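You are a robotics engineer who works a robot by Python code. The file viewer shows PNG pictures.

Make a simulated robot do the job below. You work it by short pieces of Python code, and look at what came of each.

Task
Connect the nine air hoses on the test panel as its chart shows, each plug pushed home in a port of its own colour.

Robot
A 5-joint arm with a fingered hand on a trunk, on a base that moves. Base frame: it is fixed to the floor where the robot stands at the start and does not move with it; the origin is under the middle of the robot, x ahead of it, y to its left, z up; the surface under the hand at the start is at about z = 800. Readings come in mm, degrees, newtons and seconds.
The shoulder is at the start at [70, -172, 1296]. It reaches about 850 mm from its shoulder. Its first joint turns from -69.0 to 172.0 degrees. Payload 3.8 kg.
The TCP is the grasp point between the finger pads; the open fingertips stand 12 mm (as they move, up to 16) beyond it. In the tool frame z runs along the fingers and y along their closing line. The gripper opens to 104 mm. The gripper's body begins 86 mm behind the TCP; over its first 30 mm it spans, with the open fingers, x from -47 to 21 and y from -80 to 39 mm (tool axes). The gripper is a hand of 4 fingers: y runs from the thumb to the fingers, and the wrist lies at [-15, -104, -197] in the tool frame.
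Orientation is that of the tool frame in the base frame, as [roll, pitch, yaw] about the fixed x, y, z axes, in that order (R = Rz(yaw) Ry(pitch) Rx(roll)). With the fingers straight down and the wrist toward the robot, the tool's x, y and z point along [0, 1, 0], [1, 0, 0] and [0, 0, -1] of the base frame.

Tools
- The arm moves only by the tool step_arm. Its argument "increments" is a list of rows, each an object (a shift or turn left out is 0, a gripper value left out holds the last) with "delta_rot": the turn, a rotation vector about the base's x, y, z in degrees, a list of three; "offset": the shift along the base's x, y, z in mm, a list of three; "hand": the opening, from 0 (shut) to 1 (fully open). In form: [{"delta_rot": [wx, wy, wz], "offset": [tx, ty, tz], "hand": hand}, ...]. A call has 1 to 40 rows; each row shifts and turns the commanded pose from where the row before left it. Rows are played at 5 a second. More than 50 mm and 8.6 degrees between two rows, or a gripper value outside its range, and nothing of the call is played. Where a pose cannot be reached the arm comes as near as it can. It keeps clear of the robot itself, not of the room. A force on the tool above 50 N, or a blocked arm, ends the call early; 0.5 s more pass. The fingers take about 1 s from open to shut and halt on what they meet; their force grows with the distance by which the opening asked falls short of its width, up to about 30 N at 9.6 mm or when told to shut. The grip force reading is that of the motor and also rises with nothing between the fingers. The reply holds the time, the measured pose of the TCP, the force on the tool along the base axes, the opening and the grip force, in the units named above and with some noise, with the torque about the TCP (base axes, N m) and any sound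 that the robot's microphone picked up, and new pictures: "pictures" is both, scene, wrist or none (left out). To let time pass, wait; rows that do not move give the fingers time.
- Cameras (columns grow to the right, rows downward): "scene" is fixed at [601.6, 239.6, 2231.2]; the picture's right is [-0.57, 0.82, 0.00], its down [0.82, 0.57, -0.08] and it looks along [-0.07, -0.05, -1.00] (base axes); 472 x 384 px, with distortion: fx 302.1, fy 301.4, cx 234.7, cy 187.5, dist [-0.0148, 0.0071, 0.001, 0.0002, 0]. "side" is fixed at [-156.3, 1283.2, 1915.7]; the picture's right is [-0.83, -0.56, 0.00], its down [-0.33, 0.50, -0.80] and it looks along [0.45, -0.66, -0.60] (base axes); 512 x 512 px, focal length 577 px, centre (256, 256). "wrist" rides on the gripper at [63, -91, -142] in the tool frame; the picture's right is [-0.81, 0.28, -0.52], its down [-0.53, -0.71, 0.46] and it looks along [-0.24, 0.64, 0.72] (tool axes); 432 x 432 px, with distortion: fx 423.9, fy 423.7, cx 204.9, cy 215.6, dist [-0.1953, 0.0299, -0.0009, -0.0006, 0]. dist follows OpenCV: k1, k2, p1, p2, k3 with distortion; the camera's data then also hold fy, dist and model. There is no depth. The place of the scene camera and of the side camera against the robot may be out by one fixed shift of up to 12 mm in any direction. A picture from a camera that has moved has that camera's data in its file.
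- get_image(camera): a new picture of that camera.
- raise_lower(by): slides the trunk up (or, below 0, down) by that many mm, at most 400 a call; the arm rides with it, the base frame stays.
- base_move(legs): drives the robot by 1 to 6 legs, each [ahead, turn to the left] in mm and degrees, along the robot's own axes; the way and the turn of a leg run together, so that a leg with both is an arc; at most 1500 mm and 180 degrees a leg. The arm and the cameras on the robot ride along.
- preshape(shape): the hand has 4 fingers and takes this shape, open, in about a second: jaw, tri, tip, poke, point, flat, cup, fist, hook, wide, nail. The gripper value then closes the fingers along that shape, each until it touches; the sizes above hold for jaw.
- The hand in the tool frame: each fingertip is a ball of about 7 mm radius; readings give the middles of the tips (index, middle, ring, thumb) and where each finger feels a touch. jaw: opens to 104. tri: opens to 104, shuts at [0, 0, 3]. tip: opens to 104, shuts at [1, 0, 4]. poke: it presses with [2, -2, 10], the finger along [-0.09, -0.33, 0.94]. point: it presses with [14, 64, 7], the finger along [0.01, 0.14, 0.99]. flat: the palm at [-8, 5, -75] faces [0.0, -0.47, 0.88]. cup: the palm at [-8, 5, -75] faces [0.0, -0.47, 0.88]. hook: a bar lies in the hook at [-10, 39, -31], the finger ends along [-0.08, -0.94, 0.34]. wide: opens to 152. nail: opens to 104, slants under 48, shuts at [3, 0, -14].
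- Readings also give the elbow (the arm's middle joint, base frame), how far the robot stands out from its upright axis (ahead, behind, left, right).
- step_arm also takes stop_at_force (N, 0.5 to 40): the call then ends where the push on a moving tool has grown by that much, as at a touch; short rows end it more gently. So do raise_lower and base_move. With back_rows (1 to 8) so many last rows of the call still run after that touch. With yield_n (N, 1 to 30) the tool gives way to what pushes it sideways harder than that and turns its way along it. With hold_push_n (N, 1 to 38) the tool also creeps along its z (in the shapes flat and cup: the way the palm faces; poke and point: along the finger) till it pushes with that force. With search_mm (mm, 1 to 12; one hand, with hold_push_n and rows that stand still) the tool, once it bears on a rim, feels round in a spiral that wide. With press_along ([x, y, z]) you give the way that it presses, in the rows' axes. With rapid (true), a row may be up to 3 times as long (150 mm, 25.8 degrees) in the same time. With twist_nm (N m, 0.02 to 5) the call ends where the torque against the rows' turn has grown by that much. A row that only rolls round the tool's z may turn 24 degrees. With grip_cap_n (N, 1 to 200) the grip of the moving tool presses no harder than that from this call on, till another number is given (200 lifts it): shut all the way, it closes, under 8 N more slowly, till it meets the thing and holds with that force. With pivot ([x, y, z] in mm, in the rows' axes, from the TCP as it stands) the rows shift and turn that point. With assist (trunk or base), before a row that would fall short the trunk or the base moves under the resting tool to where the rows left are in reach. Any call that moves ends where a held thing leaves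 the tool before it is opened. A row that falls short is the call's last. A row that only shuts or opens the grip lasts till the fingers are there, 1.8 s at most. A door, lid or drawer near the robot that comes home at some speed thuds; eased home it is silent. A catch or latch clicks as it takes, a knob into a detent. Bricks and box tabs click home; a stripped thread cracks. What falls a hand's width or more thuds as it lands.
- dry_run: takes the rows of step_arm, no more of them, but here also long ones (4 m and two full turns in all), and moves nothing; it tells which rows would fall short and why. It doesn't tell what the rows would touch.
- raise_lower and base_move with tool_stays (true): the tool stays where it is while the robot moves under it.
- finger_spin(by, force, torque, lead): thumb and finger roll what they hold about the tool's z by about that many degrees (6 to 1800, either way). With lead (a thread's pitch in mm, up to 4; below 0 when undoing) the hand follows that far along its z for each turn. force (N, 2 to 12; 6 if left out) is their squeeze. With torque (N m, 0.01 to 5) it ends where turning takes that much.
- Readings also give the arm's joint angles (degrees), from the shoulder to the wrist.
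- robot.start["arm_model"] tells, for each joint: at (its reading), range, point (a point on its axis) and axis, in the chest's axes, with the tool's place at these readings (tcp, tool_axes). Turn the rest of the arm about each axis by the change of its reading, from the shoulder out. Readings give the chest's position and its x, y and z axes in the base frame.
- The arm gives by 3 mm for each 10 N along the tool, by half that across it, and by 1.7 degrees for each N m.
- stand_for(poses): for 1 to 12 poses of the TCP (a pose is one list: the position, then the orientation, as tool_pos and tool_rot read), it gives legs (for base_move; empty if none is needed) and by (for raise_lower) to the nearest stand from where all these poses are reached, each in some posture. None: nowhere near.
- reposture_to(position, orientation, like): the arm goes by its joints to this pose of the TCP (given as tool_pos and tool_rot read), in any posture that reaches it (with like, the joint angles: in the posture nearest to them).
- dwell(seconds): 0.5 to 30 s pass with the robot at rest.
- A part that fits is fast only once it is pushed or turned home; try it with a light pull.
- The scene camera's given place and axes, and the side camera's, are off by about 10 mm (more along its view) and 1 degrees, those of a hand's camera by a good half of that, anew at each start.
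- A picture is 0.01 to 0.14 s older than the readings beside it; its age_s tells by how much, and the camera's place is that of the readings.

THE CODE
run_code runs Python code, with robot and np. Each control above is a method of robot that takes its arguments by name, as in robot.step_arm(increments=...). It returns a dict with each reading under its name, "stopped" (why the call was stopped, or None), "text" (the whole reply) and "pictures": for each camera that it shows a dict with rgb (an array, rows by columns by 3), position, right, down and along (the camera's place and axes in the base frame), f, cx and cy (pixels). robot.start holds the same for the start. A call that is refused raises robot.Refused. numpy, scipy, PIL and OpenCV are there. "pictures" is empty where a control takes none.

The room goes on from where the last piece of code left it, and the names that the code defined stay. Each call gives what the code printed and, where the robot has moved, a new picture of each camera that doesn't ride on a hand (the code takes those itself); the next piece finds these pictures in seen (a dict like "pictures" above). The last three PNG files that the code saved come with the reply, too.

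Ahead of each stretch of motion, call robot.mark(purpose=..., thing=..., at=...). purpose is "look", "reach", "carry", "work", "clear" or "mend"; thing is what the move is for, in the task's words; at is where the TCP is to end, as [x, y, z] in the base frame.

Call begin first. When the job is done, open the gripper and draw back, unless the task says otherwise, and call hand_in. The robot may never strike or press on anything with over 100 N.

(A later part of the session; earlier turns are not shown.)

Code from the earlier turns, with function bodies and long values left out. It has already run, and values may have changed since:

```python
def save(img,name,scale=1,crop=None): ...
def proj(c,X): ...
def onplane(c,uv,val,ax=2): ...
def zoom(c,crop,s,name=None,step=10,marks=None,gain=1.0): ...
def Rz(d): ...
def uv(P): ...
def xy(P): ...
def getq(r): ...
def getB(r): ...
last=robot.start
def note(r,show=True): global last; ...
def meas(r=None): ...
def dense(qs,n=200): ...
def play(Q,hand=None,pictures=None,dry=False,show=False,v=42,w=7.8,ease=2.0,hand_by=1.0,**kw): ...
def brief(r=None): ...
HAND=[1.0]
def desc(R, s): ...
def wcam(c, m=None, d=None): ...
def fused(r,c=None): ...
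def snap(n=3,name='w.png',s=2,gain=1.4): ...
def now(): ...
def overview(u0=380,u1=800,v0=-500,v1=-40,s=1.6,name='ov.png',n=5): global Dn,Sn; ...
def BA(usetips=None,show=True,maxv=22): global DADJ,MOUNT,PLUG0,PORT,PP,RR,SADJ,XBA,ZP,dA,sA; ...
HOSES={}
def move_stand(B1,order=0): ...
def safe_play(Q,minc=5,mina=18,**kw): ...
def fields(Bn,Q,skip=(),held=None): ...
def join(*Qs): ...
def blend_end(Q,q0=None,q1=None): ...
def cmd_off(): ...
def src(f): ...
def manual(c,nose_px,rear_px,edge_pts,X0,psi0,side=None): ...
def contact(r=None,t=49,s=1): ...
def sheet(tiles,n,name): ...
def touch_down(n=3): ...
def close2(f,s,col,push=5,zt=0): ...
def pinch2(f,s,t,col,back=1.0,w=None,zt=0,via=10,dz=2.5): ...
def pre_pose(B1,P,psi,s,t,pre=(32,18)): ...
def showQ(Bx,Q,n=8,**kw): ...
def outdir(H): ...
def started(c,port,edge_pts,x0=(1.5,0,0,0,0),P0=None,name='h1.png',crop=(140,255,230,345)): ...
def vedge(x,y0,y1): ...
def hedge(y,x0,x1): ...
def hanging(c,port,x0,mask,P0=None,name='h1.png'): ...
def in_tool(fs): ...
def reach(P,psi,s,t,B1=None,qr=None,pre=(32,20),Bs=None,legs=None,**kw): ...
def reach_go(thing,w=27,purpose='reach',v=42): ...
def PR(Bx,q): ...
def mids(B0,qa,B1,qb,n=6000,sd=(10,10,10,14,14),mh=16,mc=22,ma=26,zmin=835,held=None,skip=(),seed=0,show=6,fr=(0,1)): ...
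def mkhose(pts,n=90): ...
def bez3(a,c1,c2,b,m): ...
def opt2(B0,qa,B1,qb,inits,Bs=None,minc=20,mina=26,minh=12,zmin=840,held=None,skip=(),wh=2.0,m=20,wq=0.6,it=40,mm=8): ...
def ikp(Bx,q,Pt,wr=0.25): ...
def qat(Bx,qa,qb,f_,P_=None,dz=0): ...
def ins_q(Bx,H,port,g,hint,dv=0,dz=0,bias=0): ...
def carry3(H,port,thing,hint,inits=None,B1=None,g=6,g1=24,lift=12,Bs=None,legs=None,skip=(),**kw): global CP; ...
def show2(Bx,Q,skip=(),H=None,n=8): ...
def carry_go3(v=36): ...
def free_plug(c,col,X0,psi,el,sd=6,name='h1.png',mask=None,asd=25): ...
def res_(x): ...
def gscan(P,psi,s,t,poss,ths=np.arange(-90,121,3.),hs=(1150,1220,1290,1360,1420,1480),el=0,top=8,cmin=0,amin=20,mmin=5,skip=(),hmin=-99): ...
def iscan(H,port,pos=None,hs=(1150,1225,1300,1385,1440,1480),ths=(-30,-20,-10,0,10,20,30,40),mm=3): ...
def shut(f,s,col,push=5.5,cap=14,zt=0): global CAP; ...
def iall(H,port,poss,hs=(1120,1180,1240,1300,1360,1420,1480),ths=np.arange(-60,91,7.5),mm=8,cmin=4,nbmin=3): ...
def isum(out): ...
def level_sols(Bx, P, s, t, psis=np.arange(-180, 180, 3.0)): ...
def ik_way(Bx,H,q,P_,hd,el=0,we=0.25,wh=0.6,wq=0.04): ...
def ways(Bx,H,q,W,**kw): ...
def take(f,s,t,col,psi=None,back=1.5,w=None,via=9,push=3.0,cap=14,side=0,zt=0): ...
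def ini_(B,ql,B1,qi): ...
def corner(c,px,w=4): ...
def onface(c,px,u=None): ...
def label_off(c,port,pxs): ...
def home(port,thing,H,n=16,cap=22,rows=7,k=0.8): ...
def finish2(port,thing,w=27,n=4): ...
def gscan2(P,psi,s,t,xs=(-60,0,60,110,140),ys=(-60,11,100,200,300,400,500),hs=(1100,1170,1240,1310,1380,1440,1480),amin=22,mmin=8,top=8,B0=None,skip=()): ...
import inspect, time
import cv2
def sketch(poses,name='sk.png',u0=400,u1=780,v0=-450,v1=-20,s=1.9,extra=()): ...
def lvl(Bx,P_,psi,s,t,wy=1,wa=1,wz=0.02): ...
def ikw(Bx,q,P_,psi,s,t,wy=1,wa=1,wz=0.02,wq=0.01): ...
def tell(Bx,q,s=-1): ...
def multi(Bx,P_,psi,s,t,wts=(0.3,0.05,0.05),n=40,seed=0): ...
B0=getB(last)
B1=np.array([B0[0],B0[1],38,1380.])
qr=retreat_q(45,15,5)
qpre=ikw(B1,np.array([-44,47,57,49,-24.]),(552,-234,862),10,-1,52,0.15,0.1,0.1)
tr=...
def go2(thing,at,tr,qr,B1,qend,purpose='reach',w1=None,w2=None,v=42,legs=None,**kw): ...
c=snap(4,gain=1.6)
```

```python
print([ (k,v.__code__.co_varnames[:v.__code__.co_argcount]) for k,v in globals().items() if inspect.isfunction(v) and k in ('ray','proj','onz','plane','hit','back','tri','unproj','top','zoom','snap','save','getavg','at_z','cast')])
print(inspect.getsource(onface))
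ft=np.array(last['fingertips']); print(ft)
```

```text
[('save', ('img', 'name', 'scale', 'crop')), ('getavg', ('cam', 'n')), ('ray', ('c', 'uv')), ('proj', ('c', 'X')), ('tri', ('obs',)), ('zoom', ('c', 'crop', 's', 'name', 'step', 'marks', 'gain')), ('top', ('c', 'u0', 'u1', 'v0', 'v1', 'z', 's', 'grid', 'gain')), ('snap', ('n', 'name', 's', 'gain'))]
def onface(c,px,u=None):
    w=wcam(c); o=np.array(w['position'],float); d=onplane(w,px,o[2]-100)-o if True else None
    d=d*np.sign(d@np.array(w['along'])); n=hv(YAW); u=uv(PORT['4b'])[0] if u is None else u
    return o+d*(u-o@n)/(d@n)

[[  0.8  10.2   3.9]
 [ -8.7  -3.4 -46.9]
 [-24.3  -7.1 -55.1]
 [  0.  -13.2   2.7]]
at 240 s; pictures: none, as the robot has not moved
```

```python
w=wcam(c)
for px in ((60,585),(85,625),(105,660),(140,720),(160,775),(200,815),(232,850)):
    print(px,uv(onplane(w,np.array(px)/2-0.25,802.4)).round(1))
def overlay(c,name='o1.png',extra=(),s=2):
    w=wcam(c); im=cv2.resize(np.clip(c['rgb'].astype(float)*1.4,0,255).astype(np.uint8),None,fx=s,fy=s,interpolation=cv2.INTER_CUBIC)
    for k,h in list(HOSES.items())+[('x',e) for e in extra]:
        for p in np.asarray(h).reshape(-1,3):
            if (p-w['position'])@w['along']>20:
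                d=p-w['position']
                if (d@w['along'])/np.linalg.norm(d)<0.75: continue
                x=(proj(w,p)+0.5)*s-0.5; cv2.circle(im,(int(x[0]),int(x[1])),2,(0,255,255) if 'b' in k else (255,0,255) if 'y' in k else (255,255,255),-1)
    save(im,name,1)
overlay(c)
```

```text
(60, 585) [ 546.1 -265.5  802.4]
(85, 625) [ 559.4 -258.3  802.4]
(105, 660) [ 572.  -252.1  802.4]
(140, 720) [ 597.4 -239.6  802.4]
(160, 775) [ 620.8 -232.6  802.4]
(200, 815) [ 653.7 -211.3  802.4]
(232, 850) [ 688.8 -189.9  802.4]
at 240 s; pictures: o1.png
```

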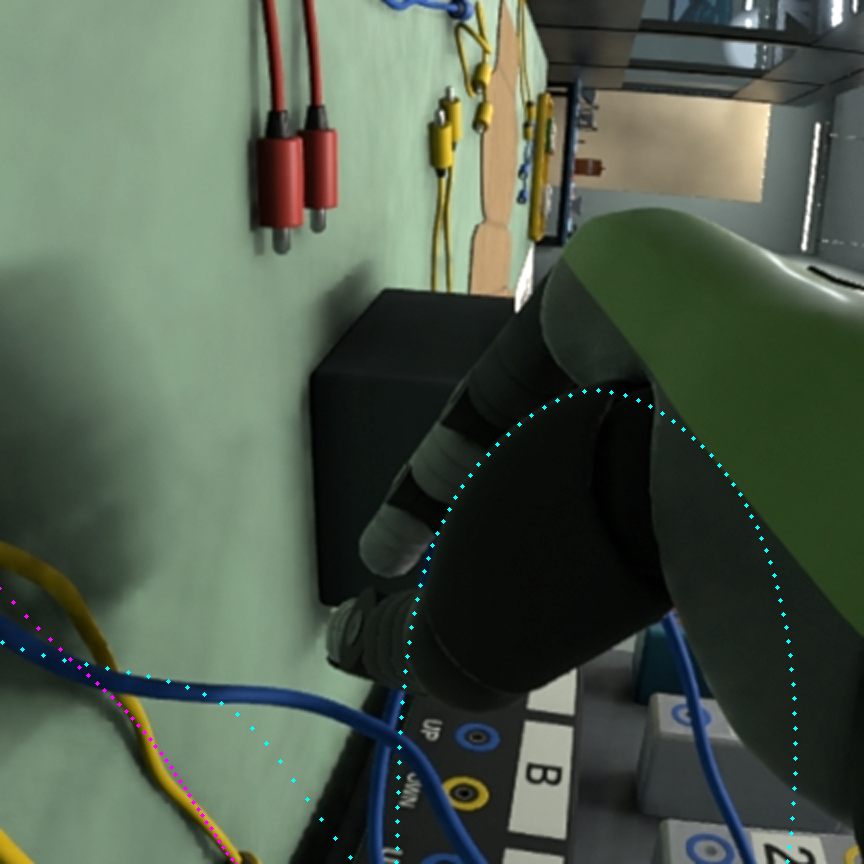

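```python
def rayof(cam,px):
    o=np.array(cam['position'],float); X=onplane(cam,np.array(px,float),o[2]-100); d=X-o; d*=np.sign(d@np.array(cam['along'])); return o,d/np.linalg.norm(d)
def curve_tri(w,wpx,suv,cam=None):
    cam=Sn if cam is None else cam
    S_=mkhose([[p[0],p[1],ZP] for p in suv],200); so=np.array(cam['position'],float); out=[]
    for px in wpx:
        o,d=rayof(w,np.array(px)/2-0.25); D=S_-so; D/=np.linalg.norm(D,axis=1)[:,None]; n=np.cross(d,D); dist=((so-o)@n.T)/np.linalg.norm(n,axis=1)
        ii=list(np.where(dist[1:]*dist[:-1]<0)[0]) or [np.abs(dist).argmin()]; res=[]
        for i in ii:
            A=np.stack([d,-D[i]],1); t_=np.linalg.lstsq(A,so-o,rcond=None)[0]; res.append((uv(o+d*t_[0]).round(0).tolist(),round(abs(dist[i]),1)))
        print(px,res); out.append(res[0][0])
    return out
o=curve_tri(w,[(0,632),(100,680),(200,692),(300,700),(380,730),(420,770),(478,858)],[(500,-322),(520,-312),(545,-290),(565,-270),(575,-263),(582,-280),(598,-312),(625,-348),(660,-378),(700,-393)])
print('D3 lower'); o=curve_tri(w,[(398,695),(380,770),(377,858)],[(527,-198),(550,-210),(600,-232),(650,-246),(720,-250)])
p,R=PR(getB(last),getq(last)); pm,Rm=meas(); print('tips',uv(pm+ft[[0,3]]@Rm.T).round(1))
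```

```text
(0, 632) [([540.0, -294.0, 809.0], np.float64(0.1))]
(100, 680) [([565.0, -268.0, 811.0], np.float64(0.2))]
(200, 692) [([573.0, -255.0, 828.0], np.float64(0.1))]
(300, 700) [([576.0, -247.0, 848.0], np.float64(0.3))]
(380, 730) [([580.0, -247.0, 866.0], np.float64(0.4))]
(420, 770) [([583.0, -255.0, 877.0], np.float64(0.5))]
(478, 858) [([592.0, -268.0, 892.0], np.float64(0.3))]
D3 lower
(398, 695) [([596.0, -210.0, 863.0], np.float64(0.0))]
(380, 770) [([616.0, -218.0, 860.0], np.float64(0.4))]
(377, 858) [([642.0, -224.0, 862.0], np.float64(0.2))]
tips [[ 547.6 -224.1  862.3]
 [ 559.1 -244.5  861.7]]
at 240 s; pictures: none, as the robot has not moved
```

```python
HOSES['b2']=mkhose([[717,-309,987],[690,-308,980],[655,-300,955],[620,-285,920],[592,-268,892],[580,-247,866],[576,-247,848],[573,-255,828],[565,-268,811],[540,-294,807],[520,-312,803],[470,-335,803],[415,-365,805]],120)
B,q0,pin,R0,bias=now(); Qs=[q0]
for P_ in ((562,-223,843),(582,-225,825),(597,-235,816),(602,-237.3,812)):
    Qs.append(ikw(B,Qs[-1],np.array(P_)-uv(bias),12,-1,48,0.3,0.1,0.04)); print(tell(B,Qs[-1]))
robot.mark(purpose='reach',thing='yellow hose of valve D',at=[float(x) for x in xy([602,-237,808]).round(0)])
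r=play(dense(Qs,40),v=20,stop_at_force=5) if False else play(dense(Qs,40),v=18)
brief(); print(r.get('touch'),r['stopped']); c=snap(4,gain=1.6)
```

```text
[ 562. -223.  842.] q [-56.  54.  68.  54. -29.] hd/t/roll [22.  48.   0.1] {'table_hand': 50} [34, 64, -2]
[ 582. -225.  824.] q [-51.  51.  64.  50. -26.] hd/t/roll [14.8 47.9  0. ] {'table_hand': 32} [16, 73, 4]
[ 597. -235.  815.] q [-47.  49.  60.  50. -24.] hd/t/roll [10.5 48.  -0. ] {'table_hand': 23} [7, 71, 0]
[ 602. -238.  811.] q [-46.  48.  59.  50. -24.] hd/t/roll [ 8.9 48.2 -0. ] {'table_hand': 18} [3, 71, 0]
t 241.6 tcp uv [ 598.5 -238.   813.9] B [ 109.8   10.7   38.  1377.3] q [-45.8  48.4  58.8  49.6 -23.4] F uv [ 0.2 -0.6  0.1] w 6.2 gf 0.0 bias [-0.9  0.9  0.5] [ 0.1 -0.   0. ] stopped None
None None
at 242 s; pictures: scene, side, w.png
```

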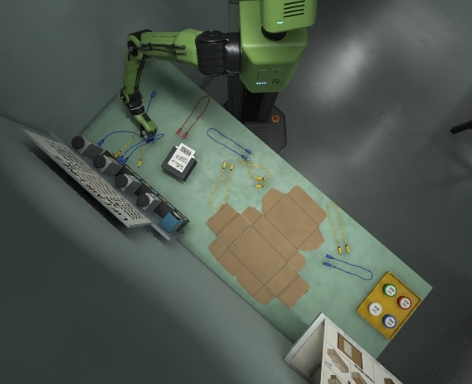

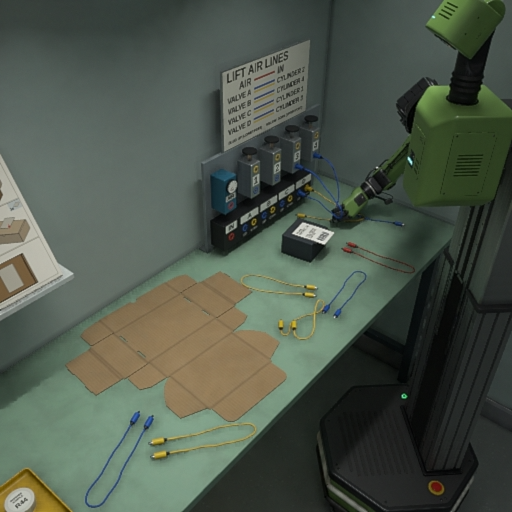

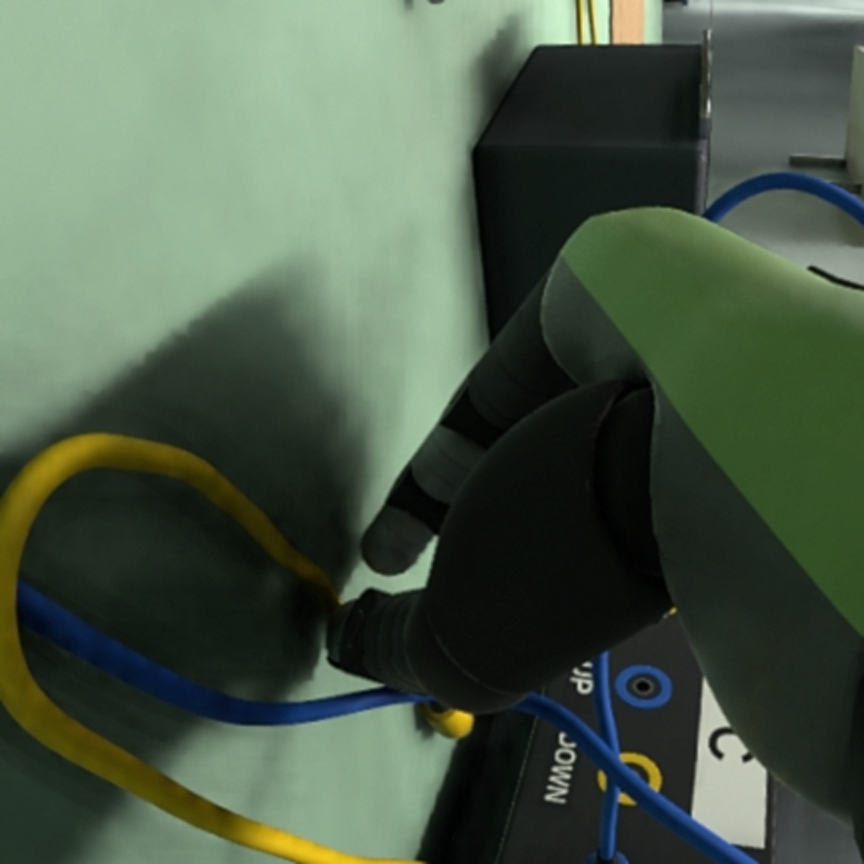

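```python
w=wcam(c)
for px in ((200,472),(250,517),(285,553),(312,573),(335,598)):
    print(px,uv(onplane(w,np.array(px)/2-0.25,802.4)).round(1))
pm,Rm=fused(last,c); ft=np.array(last['fingertips']); print('tips',uv(pm+ft[[0,3]]@Rm.T).round(1))
zoom(c,(130,240,230,350),8,'o1.png',10,gain=3)
```

```text
(200, 472) [ 545.  -276.9  802.4]
(250, 517) [ 561.5 -266.5  802.4]
(285, 553) [ 576.6 -257.9  802.4]
(312, 573) [ 588.9 -249.4  802.4]
(335, 598) [ 602.9 -241.7  802.4]
tips [[ 598.6 -227.9  810.7]
 [ 604.1 -250.6  812. ]]
at 242 s; pictures: o1.png
```

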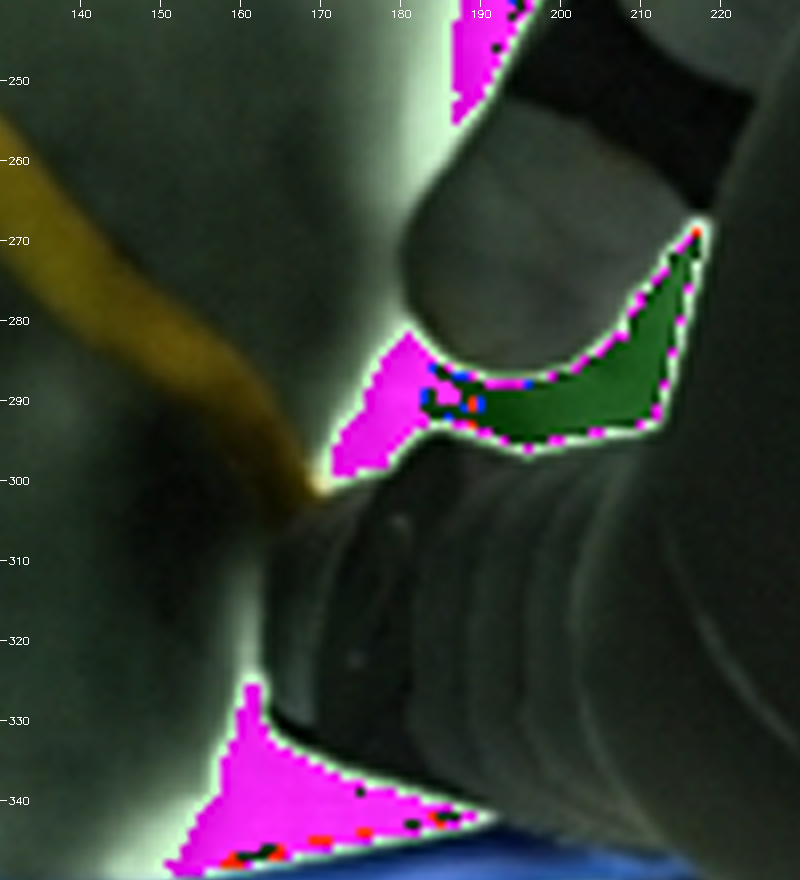

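```python
r=note(robot.step_arm(increments=[{'offset':list(xy([0.5,-2.5,-1.5]))},{},{},{}],hold_push_n=3,press_along=[0,0,-1],grip_cap_n=7),False); brief(); print(r.get('touch'),'pinch',uv(now()[2]+now()[4]).round(1))
if r['ft_force'][2]<2:
    r=note(robot.step_arm(increments=[{},{}],hold_push_n=3,press_along=[0,0,-1]),False); brief(); print(r.get('touch'),'pinch',uv(now()[2]+now()[4]).round(1))
r=note(robot.step_arm(increments=[{'hand':0.0},{}],hold_push_n=3.5,press_along=[0,0,-1],grip_cap_n=7),False); HAND[0]=0; brief(); print(r.get('touch'),np.array(r['fingertips'])[[0,3]],'pinch',uv(now()[2]+now()[4]).round(1))
c=snap(3,gain=2)
```

```text
t 242.2 tcp uv [ 600.3 -239.4  814.7] B [ 109.9   10.6   38.  1377.4] q [-45.7  48.4  58.4  49.8 -23.5] F uv [ 0.7 -0.2  0.2] w 6.2 gf 0.1 bias [0.1 1.4 1.3] [ 0.   0.1 -0.1] stopped None
None pinch [ 602.5 -239.3  811.6]
t 243.1 tcp uv [ 598.2 -240.4  813. ] B [ 109.9   10.6   38.  1377.4] q [-45.8  48.3  58.5  49.9 -23.6] F uv [ 0.2 -0.7 -0.4] w 6.2 gf 0.0 bias [-0.5 -0.1 -0.2] [ 0.1  0.1 -0.1] stopped None
None pinch [ 600.6 -239.8  810.4]
t 244.2 tcp uv [ 598.5 -240.5  812.9] B [ 109.9   10.6   38.  1377.4] q [-45.8  48.3  58.4  49.9 -23.6] F uv [-0.4 -1.  -0.1] w 0.0 gf 6.8 bias [-0.3  0.6 -0.1] [ 0.2  0.1 -0. ] stopped None
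None [[ 1.   5.7  4.4]
 [ 0.  -6.   4.2]] pinch [ 600.8 -240.2  810.2]
at 246 s; pictures: scene, side, w.png
```

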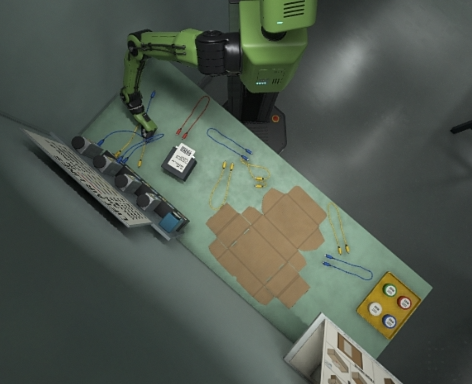

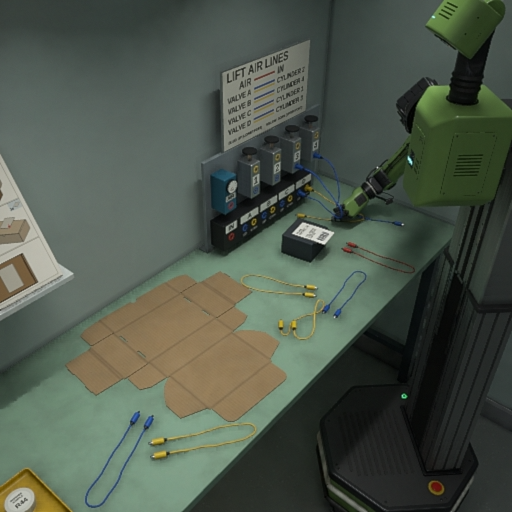

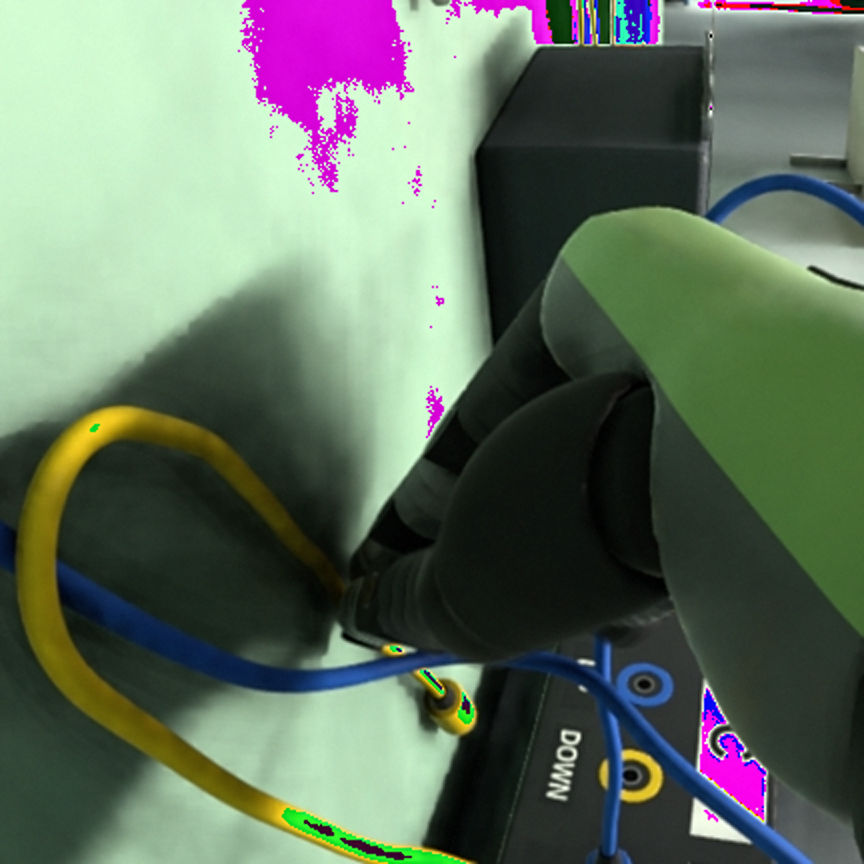

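```python
robot.mark(purpose='reach',thing='yellow hose of valve D',at=[float(x) for x in xy([600,-240,808]).round(0)])
r=note(robot.step_arm(increments=[{'hand':8/104,'offset':[0,0,-1.0]},{'offset':[0,0,-2.5]}],grip_cap_n=7),False); HAND[0]=8/104; brief(); print(r.get('touch'),'pinch',uv(now()[2]+now()[4]).round(1))
for i in range(3):
    r=note(robot.step_arm(increments=[{}]*3,hold_push_n=3,press_along=[0,0,-1]),False); brief(); print(r.get('touch'),'pinch',uv(now()[2]+now()[4]).round(1))
    if r['ft_force'][2]>2: break
print(r['text'][:600])
c=snap(3,gain=1.5)
```

```text
t 247.0 tcp uv [ 597.7 -238.2  813.6] B [ 110.    10.6   38.  1377.4] q [-45.8  48.3  58.6  49.8 -23.6] F uv [ 0.  -0.4 -0.5] w 2.1 gf 0.0 bias [-1.1  1.8  0.4] [ 0.1  0.1 -0.1] stopped None
None pinch [ 600.3 -238.2  810.7]
t 247.9 tcp uv [ 597.7 -239.8  811.6] B [ 109.9   10.6   38.  1377.4] q [-45.6  48.   58.5  49.4 -24. ] F uv [ 0.8 -0.4  0.5] w 8.4 gf 0.0 bias [-1.   0.6  0.3] [ 0.  0. -0.] stopped None
None pinch [ 600.3 -239.4  808.8]
t 248.7 tcp uv [ 595.7 -239.4  811.3] B [ 109.9   10.6   38.  1377.4] q [-45.7  47.9  58.5  49.5 -24. ] F uv [-0.5 -0.3 -0.1] w 8.4 gf 0.2 bias [-1.4  1.3  0.4] [-0.1  0.  -0. ] stopped None
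None pinch [ 598.4 -239.2  808.5]
t 249.5 tcp uv [ 597.  -238.9  811.6] B [ 109.9   10.6   38.  1377.4] q [-45.7  47.8  58.6  49.4 -24.1] F uv [-0.6 -0.4  0.3] w 8.4 gf 0.0 bias [0.4 1.1 1.1] [-0.1  0.  -0. ] stopped None
None pinch [ 599.1 -238.7  808.5]
time_s: 249.5
tool_pos: [570.6, -296.4, 811.6]
tool_rot: [-179.5, 48.1, -171.1]
ft_force: [-0.6, -0.3, 0.3]
mean force: [0.06, -0.13, 0.23]
ft_torque: [0.0, 0.01, 0.03]
gripper_width: 8.4
grasp_force: 0.0
shape: tip
fingertips: [[0.8, 10.0, 3.7], [-8.4, -4.3, -46.9], [-25.1, -6.4, -55.1], [-0.4, -11.6, 3.1]]
joint angles: [-45.7, 47.8, 0.0, 58.6, 0.0, 49.4, -24.1]
elbow: [311.2, -366.1, 1200.3]
out of reach, approached as far as the arm can: row 3 (row 3: the arm can't take that pose from this posture; short by 0.0 mm and 0.0 degrees)
joints allow a turn about the tool's z of: [0.0, 0.0]
trunk
at 250 s; pictures: scene, side, w.png
```

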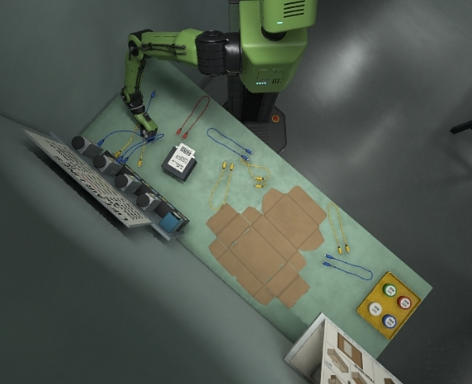

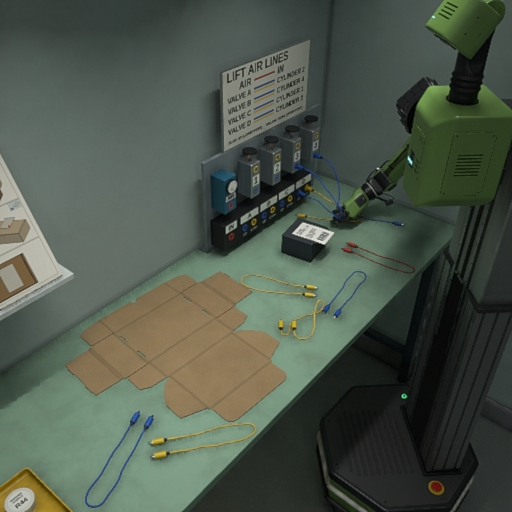

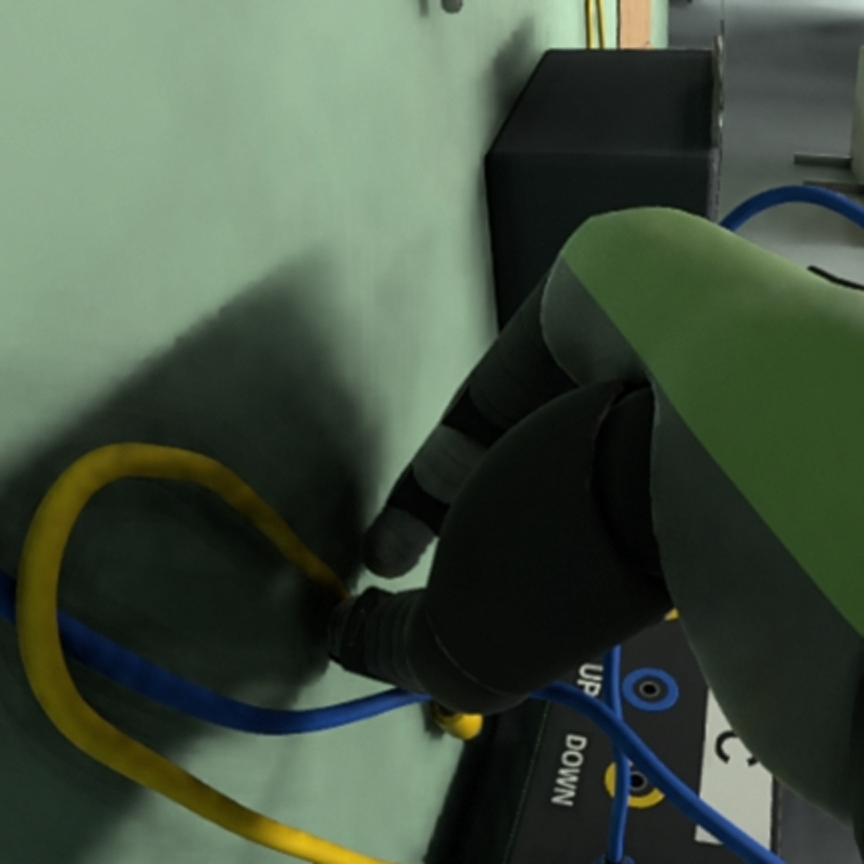

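```python
def keep(B,q0,dP,s,t=None,wy=0.3,wa=0.1):
    p,R=PR(B,q0); d=desc(R,s); return ikw(B,q0,uv(p+np.asarray(dP,float)),d[0],s,d[1] if t is None else t,wy,wa,0.03)
B,q0,pin,R0,bias=now(); q1=keep(B,q0,[0,0,-3.5],-1); print(tell(B,q1),cmd_off().round(1))
r=play(dense([q0,q1],20),v=0.9,ease=0.5,stop_at_force=2.0); brief(); print(r.get('touch'),r['stopped'],'pinch',uv(now()[2]+now()[4]).round(1))
```

```text
[ 599. -239.  804.] q [-45.  47.  58.  49. -24.] hd/t/roll [ 7.5 48.2 -0. ] {'table_hand': 12} [-4, 72, 1] [-0.5 -0.9 -1.7]
STOPPED stopped in row 2: the force on the tool changed by as much as was asked; the commanded pose now lies on the row's line, as far along as the tool got
t 250.5 tcp uv [ 596.6 -239.3  811.2] B [ 108.7   11.6   38.  1379.7] q [-45.5  47.6  58.3  49.6 -24.1] F uv [ 0.1 -1.1  3.7] w 6.2 gf 0.0 bias [ 1.4 -0.1 -0.9] [-0.1  0.   0.1] stopped stopped in row 2: the force on the tool changed by as much as was asked; the commanded pose now lies on the row's line, as far along as the tool got
[[2.9, 11.8, 13.5], None, None, None] stopped in row 2: the force on the tool changed by as much as was asked; the commanded pose now lies on the row's line, as far along as the tool got pinch [ 598.4 -238.8  808.8]
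at 251 s; pictures: scene, side
```

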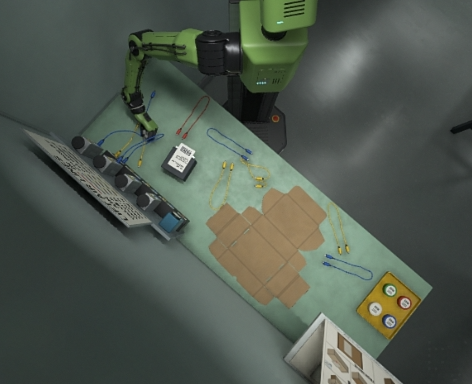

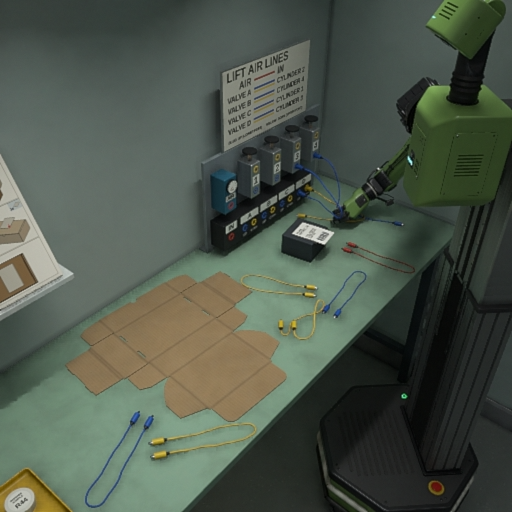

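```python
B,q0,pin,R0,bias=now(); q1=keep(B,q0,[0,0,-2.2],-1,t=58); print(tell(B,q1),cmd_off().round(1))
r=play(dense([q0,q1],20),v=10,w=3,ease=1.0); brief(); print(r.get('touch'),r['stopped'],'pinch',uv(now()[2]+now()[4]).round(1))
c=snap(3,gain=1.5)
```

```text
[ 597. -239.  807.] q [-40.  43.  48.  60. -34.] hd/t/roll [10.  57.6 -0. ] {'table_hand': 11} [-1, 62, -2] [-0.  -0.5 -0.2]
t 251.7 tcp uv [ 595.6 -239.   809.6] B [ 108.4   11.9   38.  1379.7] q [-39.6  43.   48.4  60.1 -33.3] F uv [-0.  -0.7  3.2] w 7.5 gf 0.1 bias [-0.3 -0.9 -0.9] [-0.  -0.2  0. ] stopped None
[[4.0, 13.3, 12.0], None, None, None] None pinch [ 598.3 -238.   807.6]
at 252 s; pictures: scene, side, w.png
```

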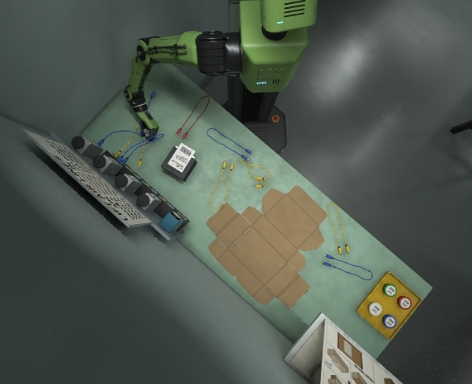

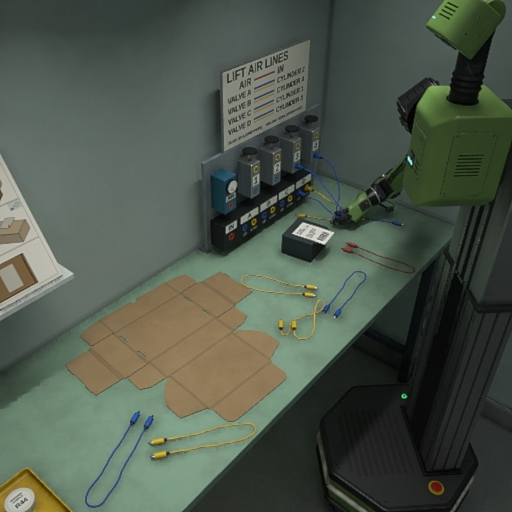

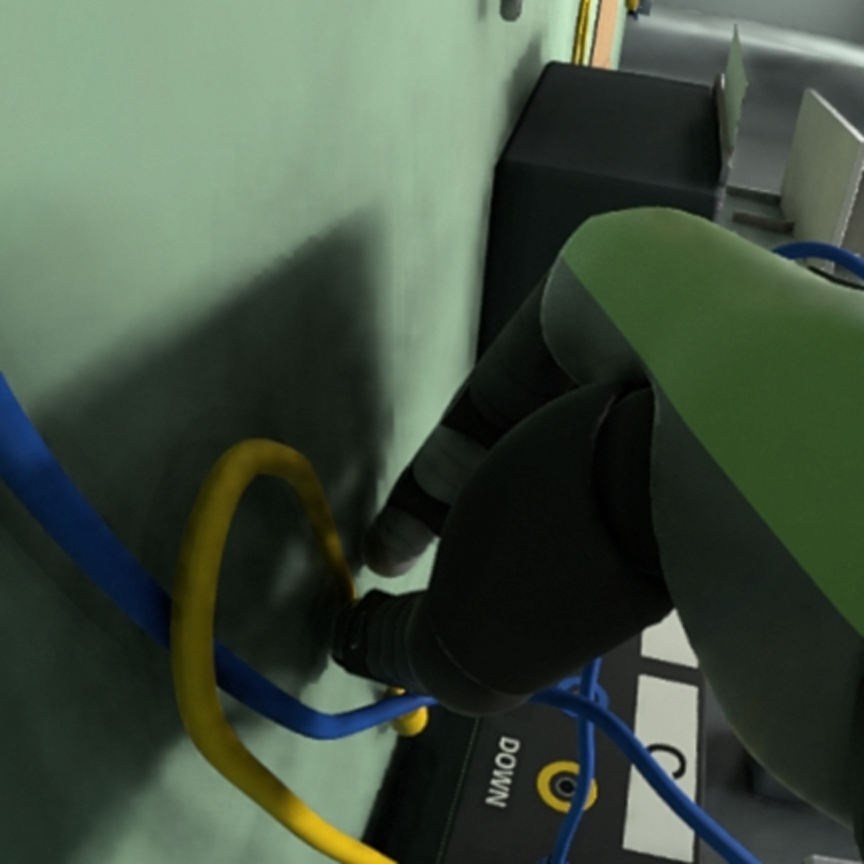

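```python
r=note(robot.step_arm(increments=[{'hand':0.0}],grip_cap_n=20),False); HAND[0]=0; brief(); print(r.get('touch'),np.array(r['fingertips'])[[0,3]],'pinch',uv(now()[2]+now()[4]).round(1))
c=snap(3,gain=1.5); save(np.clip(c['rgb'].astype(float)*3,0,255).astype(np.uint8),'o1.png',8,(140,250,230,360))
```

```text
t 252.6 tcp uv [ 597.4 -238.6  811.2] B [ 108.5   12.1   38.  1379.6] q [-39.6  43.   48.5  60.1 -33.4] F uv [-0.6  0.3  5.1] w 0.1 gf 7.0 bias [ 1.1 -1.6  0.6] [-0.  -0.1  0. ] stopped None
[[4.4, 10.5, 12.1], None, None, None] [[ 0.8  6.9  5.2]
 [ 0.6 -5.4  3.4]] pinch [ 599.5 -237.4  808.7]
at 254 s; pictures: scene, side, w.png, o1.png
```

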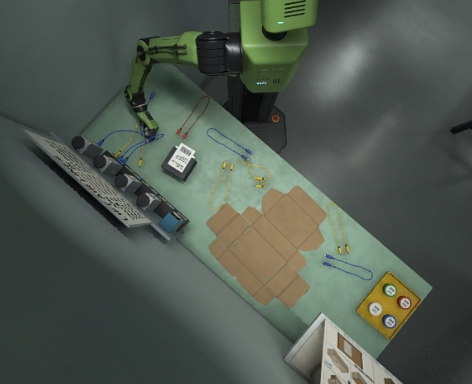

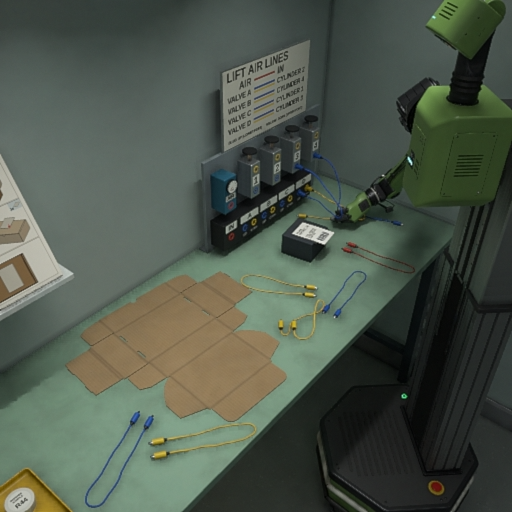

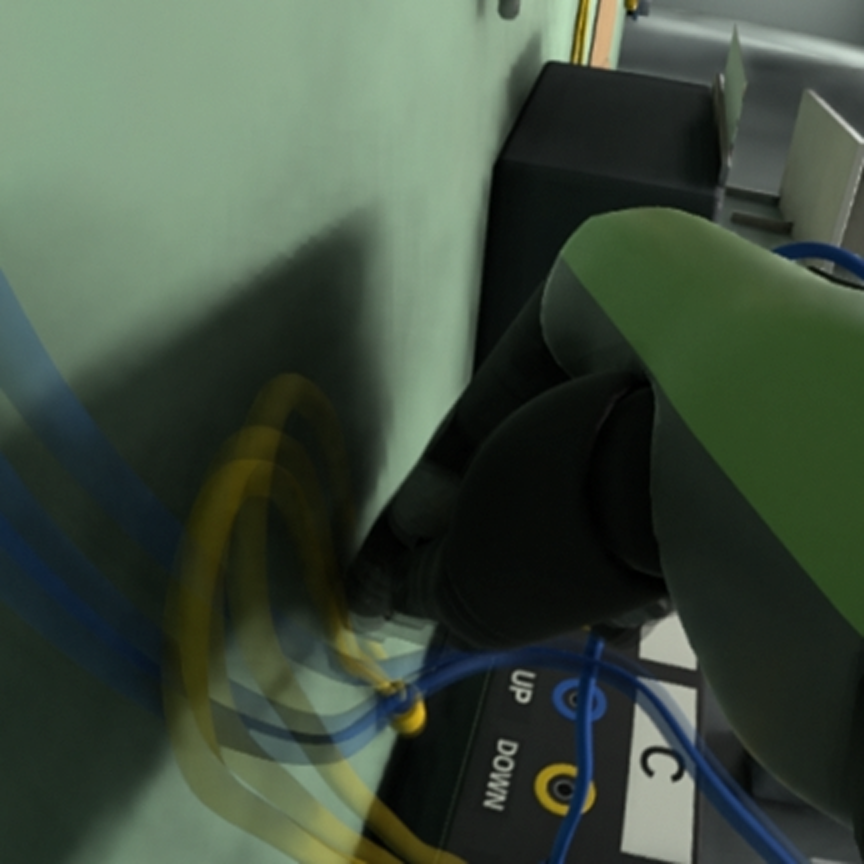

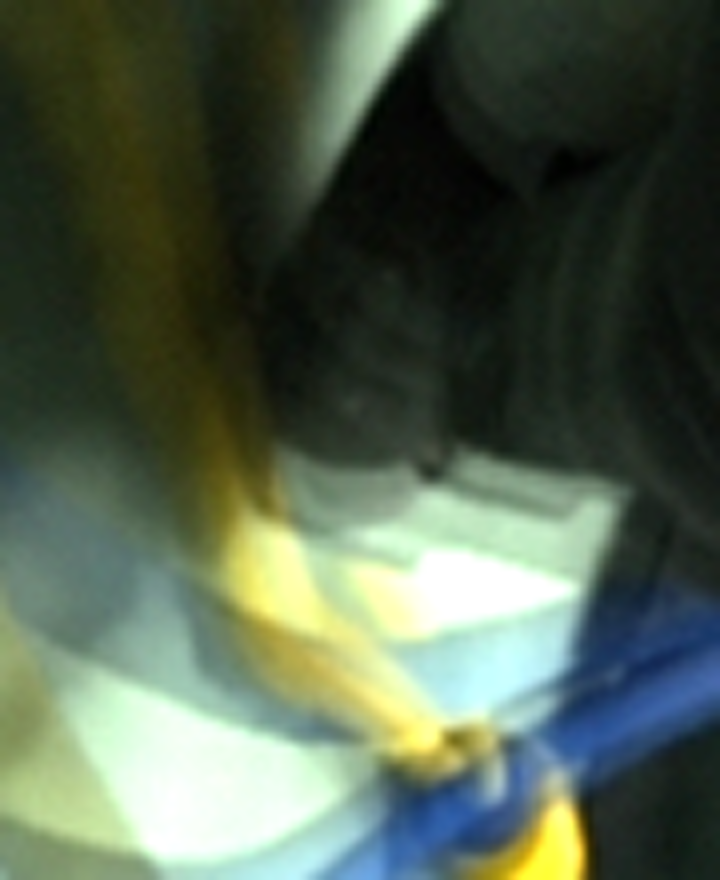

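```python
r=note(robot.dwell(seconds=0.5),False); brief(); print(r.get('touch'),np.array(r['fingertips']))
c=snap(3,gain=1.5); overview(380,800,-500,-40,1.8)
```

```text
t 256.5 tcp uv [ 598.  -237.4  809.5] B [ 107.6   13.8   38.  1379.1] q [-39.6  43.1  48.6  59.9 -33.4] F uv [-0.5  2.6  6.7] w 0.1 gf 20.0 bias [ 1.9 -2.1 -0.8] [-0.1 -0.1 -0. ] stopped None
[[3.8, -4.2, 2.2], None, None, None] [[  3.8  -7.5  -0.2]
 [ -8.6   0.2 -55. ]
 [-25.1  -4.2 -65.5]
 [ -6.5   4.3  -0.1]]
at 262 s; pictures: scene, side, w.png, ov.png
```

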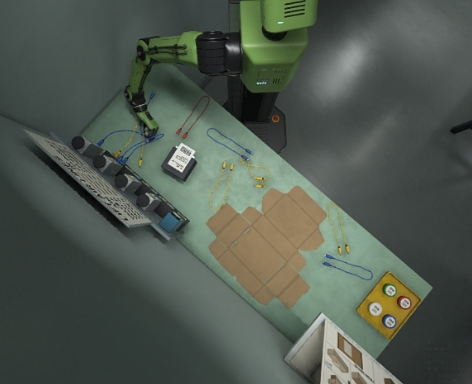

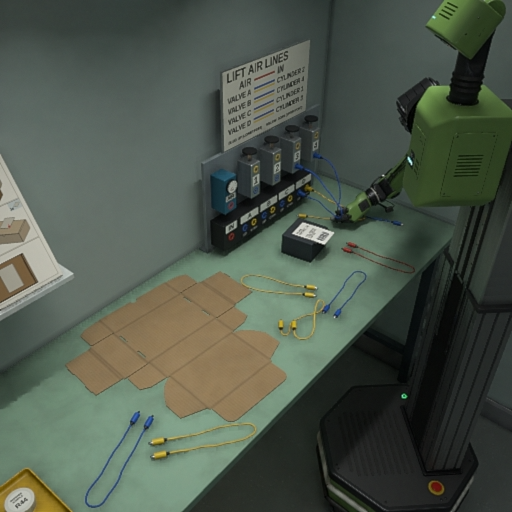

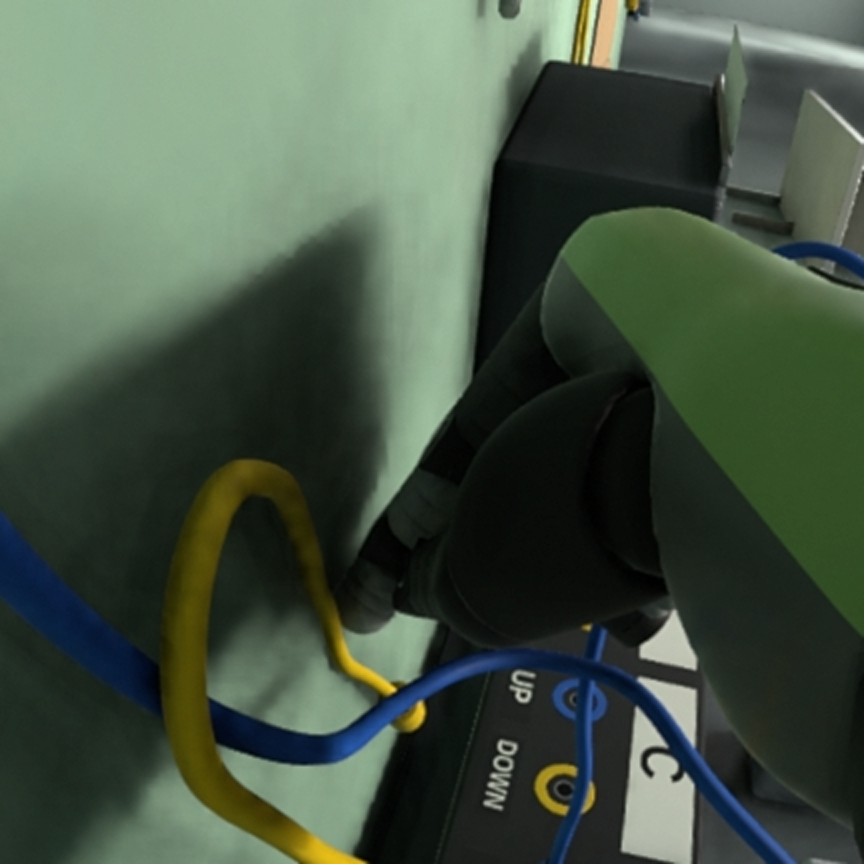

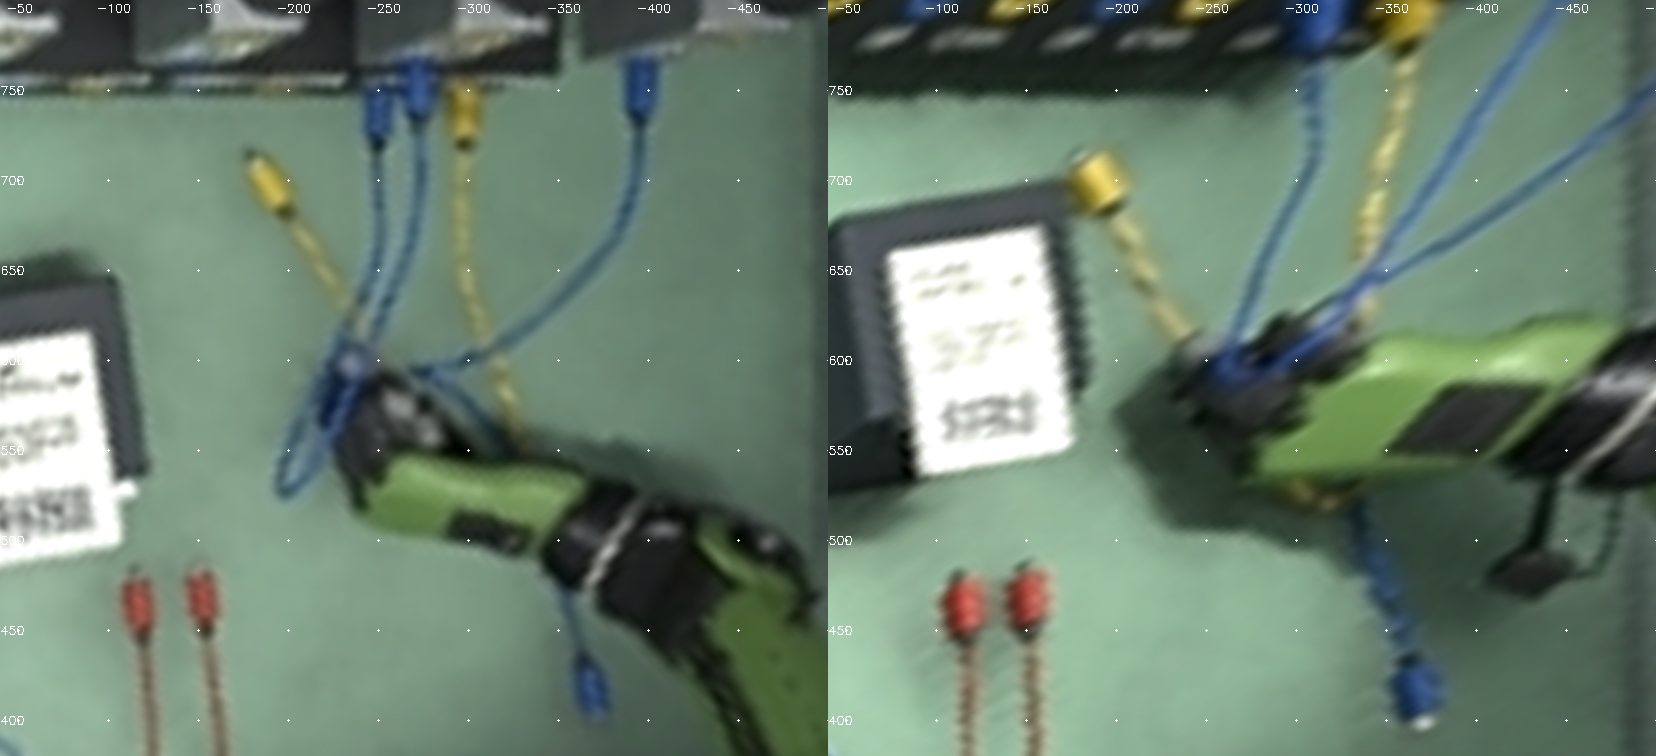

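```python
B,q0,pin,R0,bias=now(); Py=xy([698,-188.5,ZP])
for h_ in (1255,1270,1285):
    Bx=np.r_[B[:3],h_]; q=np.array([-42,62,60,55,-21.]); print(h_)
    for P_,t_ in (((697,-189,808),56),((668,-205,813),57),((635,-218,812),58),((600,-226,813),58),((582,-222,826),54)):
        q=ikw(Bx,q,P_,25,-1,t_,0.3,0.3,0.01); print('  ',tell(Bx,q))
```

```text
1255
   [ 697. -189.  808.] q [-45.  67.  58.  64. -21.] hd/t/roll [29.5 56.   0. ] {'table_hand': 12, 'manifold_hand': 43} [0, 74, -7]
   [ 668. -205.  813.] q [-49.  67.  56.  72. -26.] hd/t/roll [35.2 57.   0. ] {'table_hand': 17, 'wall_arm': 54} [5, 56, -19]
   [ 635. -218.  812.] q [-52.  66.  56.  76. -31.] hd/t/roll [39.3 58.   0. ] {'table_hand': 15, 'wall_arm': 37} [4, 39, -12]
   [ 600. -226.  813.] q [-58.  67.  58.  79. -36.] hd/t/roll [44.2 58.   0. ] {'table_hand': 16, 'wall_arm': 26} [5, 28, -4]
   [ 582. -222.  826.] q [-59.  67.  58.  84. -36.] hd/t/roll [46.9 58.7  4.5] {'table_hand': 21, 'wall_arm': 22} [16, 24, 7]
1270
   [ 697. -189.  808.] q [-44.  64.  59.  61. -21.] hd/t/roll [25.6 56.  -0. ] {'table_hand': 12, 'manifold_hand': 46} [0, 83, -12]
   [ 668. -205.  813.] q [-47.  65.  57.  68. -26.] hd/t/roll [31.3 57.   0. ] {'table_hand': 17, 'wall_arm': 58} [5, 60, -16]
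   [ 635. -218.  812.] q [-51.  64.  56.  73. -31.] hd/t/roll [35.2 58.   0. ] {'table_hand': 15, 'wall_arm': 40} [4, 42, -9]
   [ 600. -226.  813.] q [-56.  64.  58.  76. -35.] hd/t/roll [39.8 58.   0. ] {'table_hand': 16, 'wall_arm': 28} [5, 30, -2]
   [ 582. -222.  826.] q [-59.  66.  60.  80. -35.] hd/t/roll [44.3 57.1  3. ] {'table_hand': 28, 'wall_arm': 27} [17, 29, 7]
1285
   [ 697. -189.  808.] q [-42.  62.  59.  57. -21.] hd/t/roll [21.7 56.  -0. ] {'table_hand': 12, 'manifold_hand': 49} [0, 83, -18]
   [ 668. -205.  813.] q [-46.  62.  57.  65. -25.] hd/t/roll [27.3 57.   0. ] {'table_hand': 17} [5, 65, -12]
   [ 635. -218.  812.] q [-49.  61.  56.  70. -30.] hd/t/roll [31.2 58.   0. ] {'table_hand': 15, 'wall_arm': 44} [4, 46, -7]
   [ 600. -226.  813.] q [-54.  61.  58.  73. -35.] hd/t/roll [35.6 58.   0. ] {'table_hand': 16, 'wall_arm': 32} [5, 34, -1]
   [ 582. -222.  826.] q [-59.  65.  61.  75. -35.] hd/t/roll [41.7 55.5  1.4] {'table_hand': 31, 'wall_arm': 33} [17, 35, 6]
at 262 s; pictures: none, as the robot has not moved
```

```python
B2=np.r_[B[:3],1272.]; qe=ikw(B2,np.array([-59,66,60,80,-35.]),(580,-221,832),25,-1,54,0.3,0.3,0.01); print(tell(B2,qe))
qa=keep(B,q0,xy([-6,6,14]),-1,t=55); qb=ikw(B,(qa+qe)/2,(578,-224,875),25,-1,53,0.3,0.3,0.01)
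Q=dense([q0,qa,qb,qe],40); show2(B,Q)
SW=np.linspace(B,B2,8); F=fields(SW,np.tile(qe,(8,1))); print([v.round(0) for v in F[:3]])
robot.mark(purpose='mend',thing='free plug of the yellow hose of valve D',at=[float(x) for x in xy([580,-221,832]).round(0)])
r=play(Q,v=30,hand=9/104,hand_by=0.3,grip_cap_n=200); brief(); print(np.array(r['fingertips']))
assert not r['stopped']
move_stand(B2); brief(); print(tell(getB(last),getq(last)))
c=snap(4,gain=1.5); overview(380,800,-500,-40,1.8)
```

```text
[ 580. -221.  832.] q [-59.  66.  59.  81. -36.] hd/t/roll [45.  57.9  3.7] {'table_hand': 31, 'wall_arm': 26} [23, 28, 6]
hand [-0.  6. 19. 35. 56. 72. 80. 74.] min -0 arm min 28 hoses [ 1.  2.  7.  5. -1.  4. 21. 43.] min -1 margin 7
    [[599, -235, 808], [595, -230, 814], [591, -229, 827], [585, -227, 843], [578, -224, 864], [579, -224, 880], [579, -222, 906], [580, -221, 939]]
[array([74., 74., 74., 74., 68., 53., 38., 23.]), array([28., 28., 28., 28., 28., 28., 28., 28.]), array([43., 31., 19.,  8., -4., -9.,  1.,  6.])]
t 264.6 tcp uv [ 579.  -227.2  940. ] B [ 108.8   11.6   38.  1378.6] q [-59.2  66.1  59.2  81.1 -35.9] F uv [ 0.2 -1.   0.2] w 8.2 gf 0.0 bias [0.4 0.1 0.1] [ 0.1 -0.   0.1] stopped None
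[[  1.1  10.3   3.9]
 [ -9.1  -4.  -46.7]
 [-24.8  -6.7 -55.2]
 [  0.3 -12.    2.8]]
t 266.4 tcp uv [ 581.2 -226.3  834.4] B [ 109.    12.    38.  1273.1] q [-59.1  65.9  59.2  80.8 -35.9] F uv [-0.9  0.4  0.5] w 8.2 gf 0.1 bias [2.3 0.6 1.2] [ 0.  0. -0.] stopped None
[ 581. -225.  831.] q [-59.  66.  59.  81. -36.] hd/t/roll [44.7 57.7  3.3] {'table_hand': 31, 'wall_arm': 23} [22, 25, 9]
at 266 s; pictures: scene, side, w.png, ov.png
```

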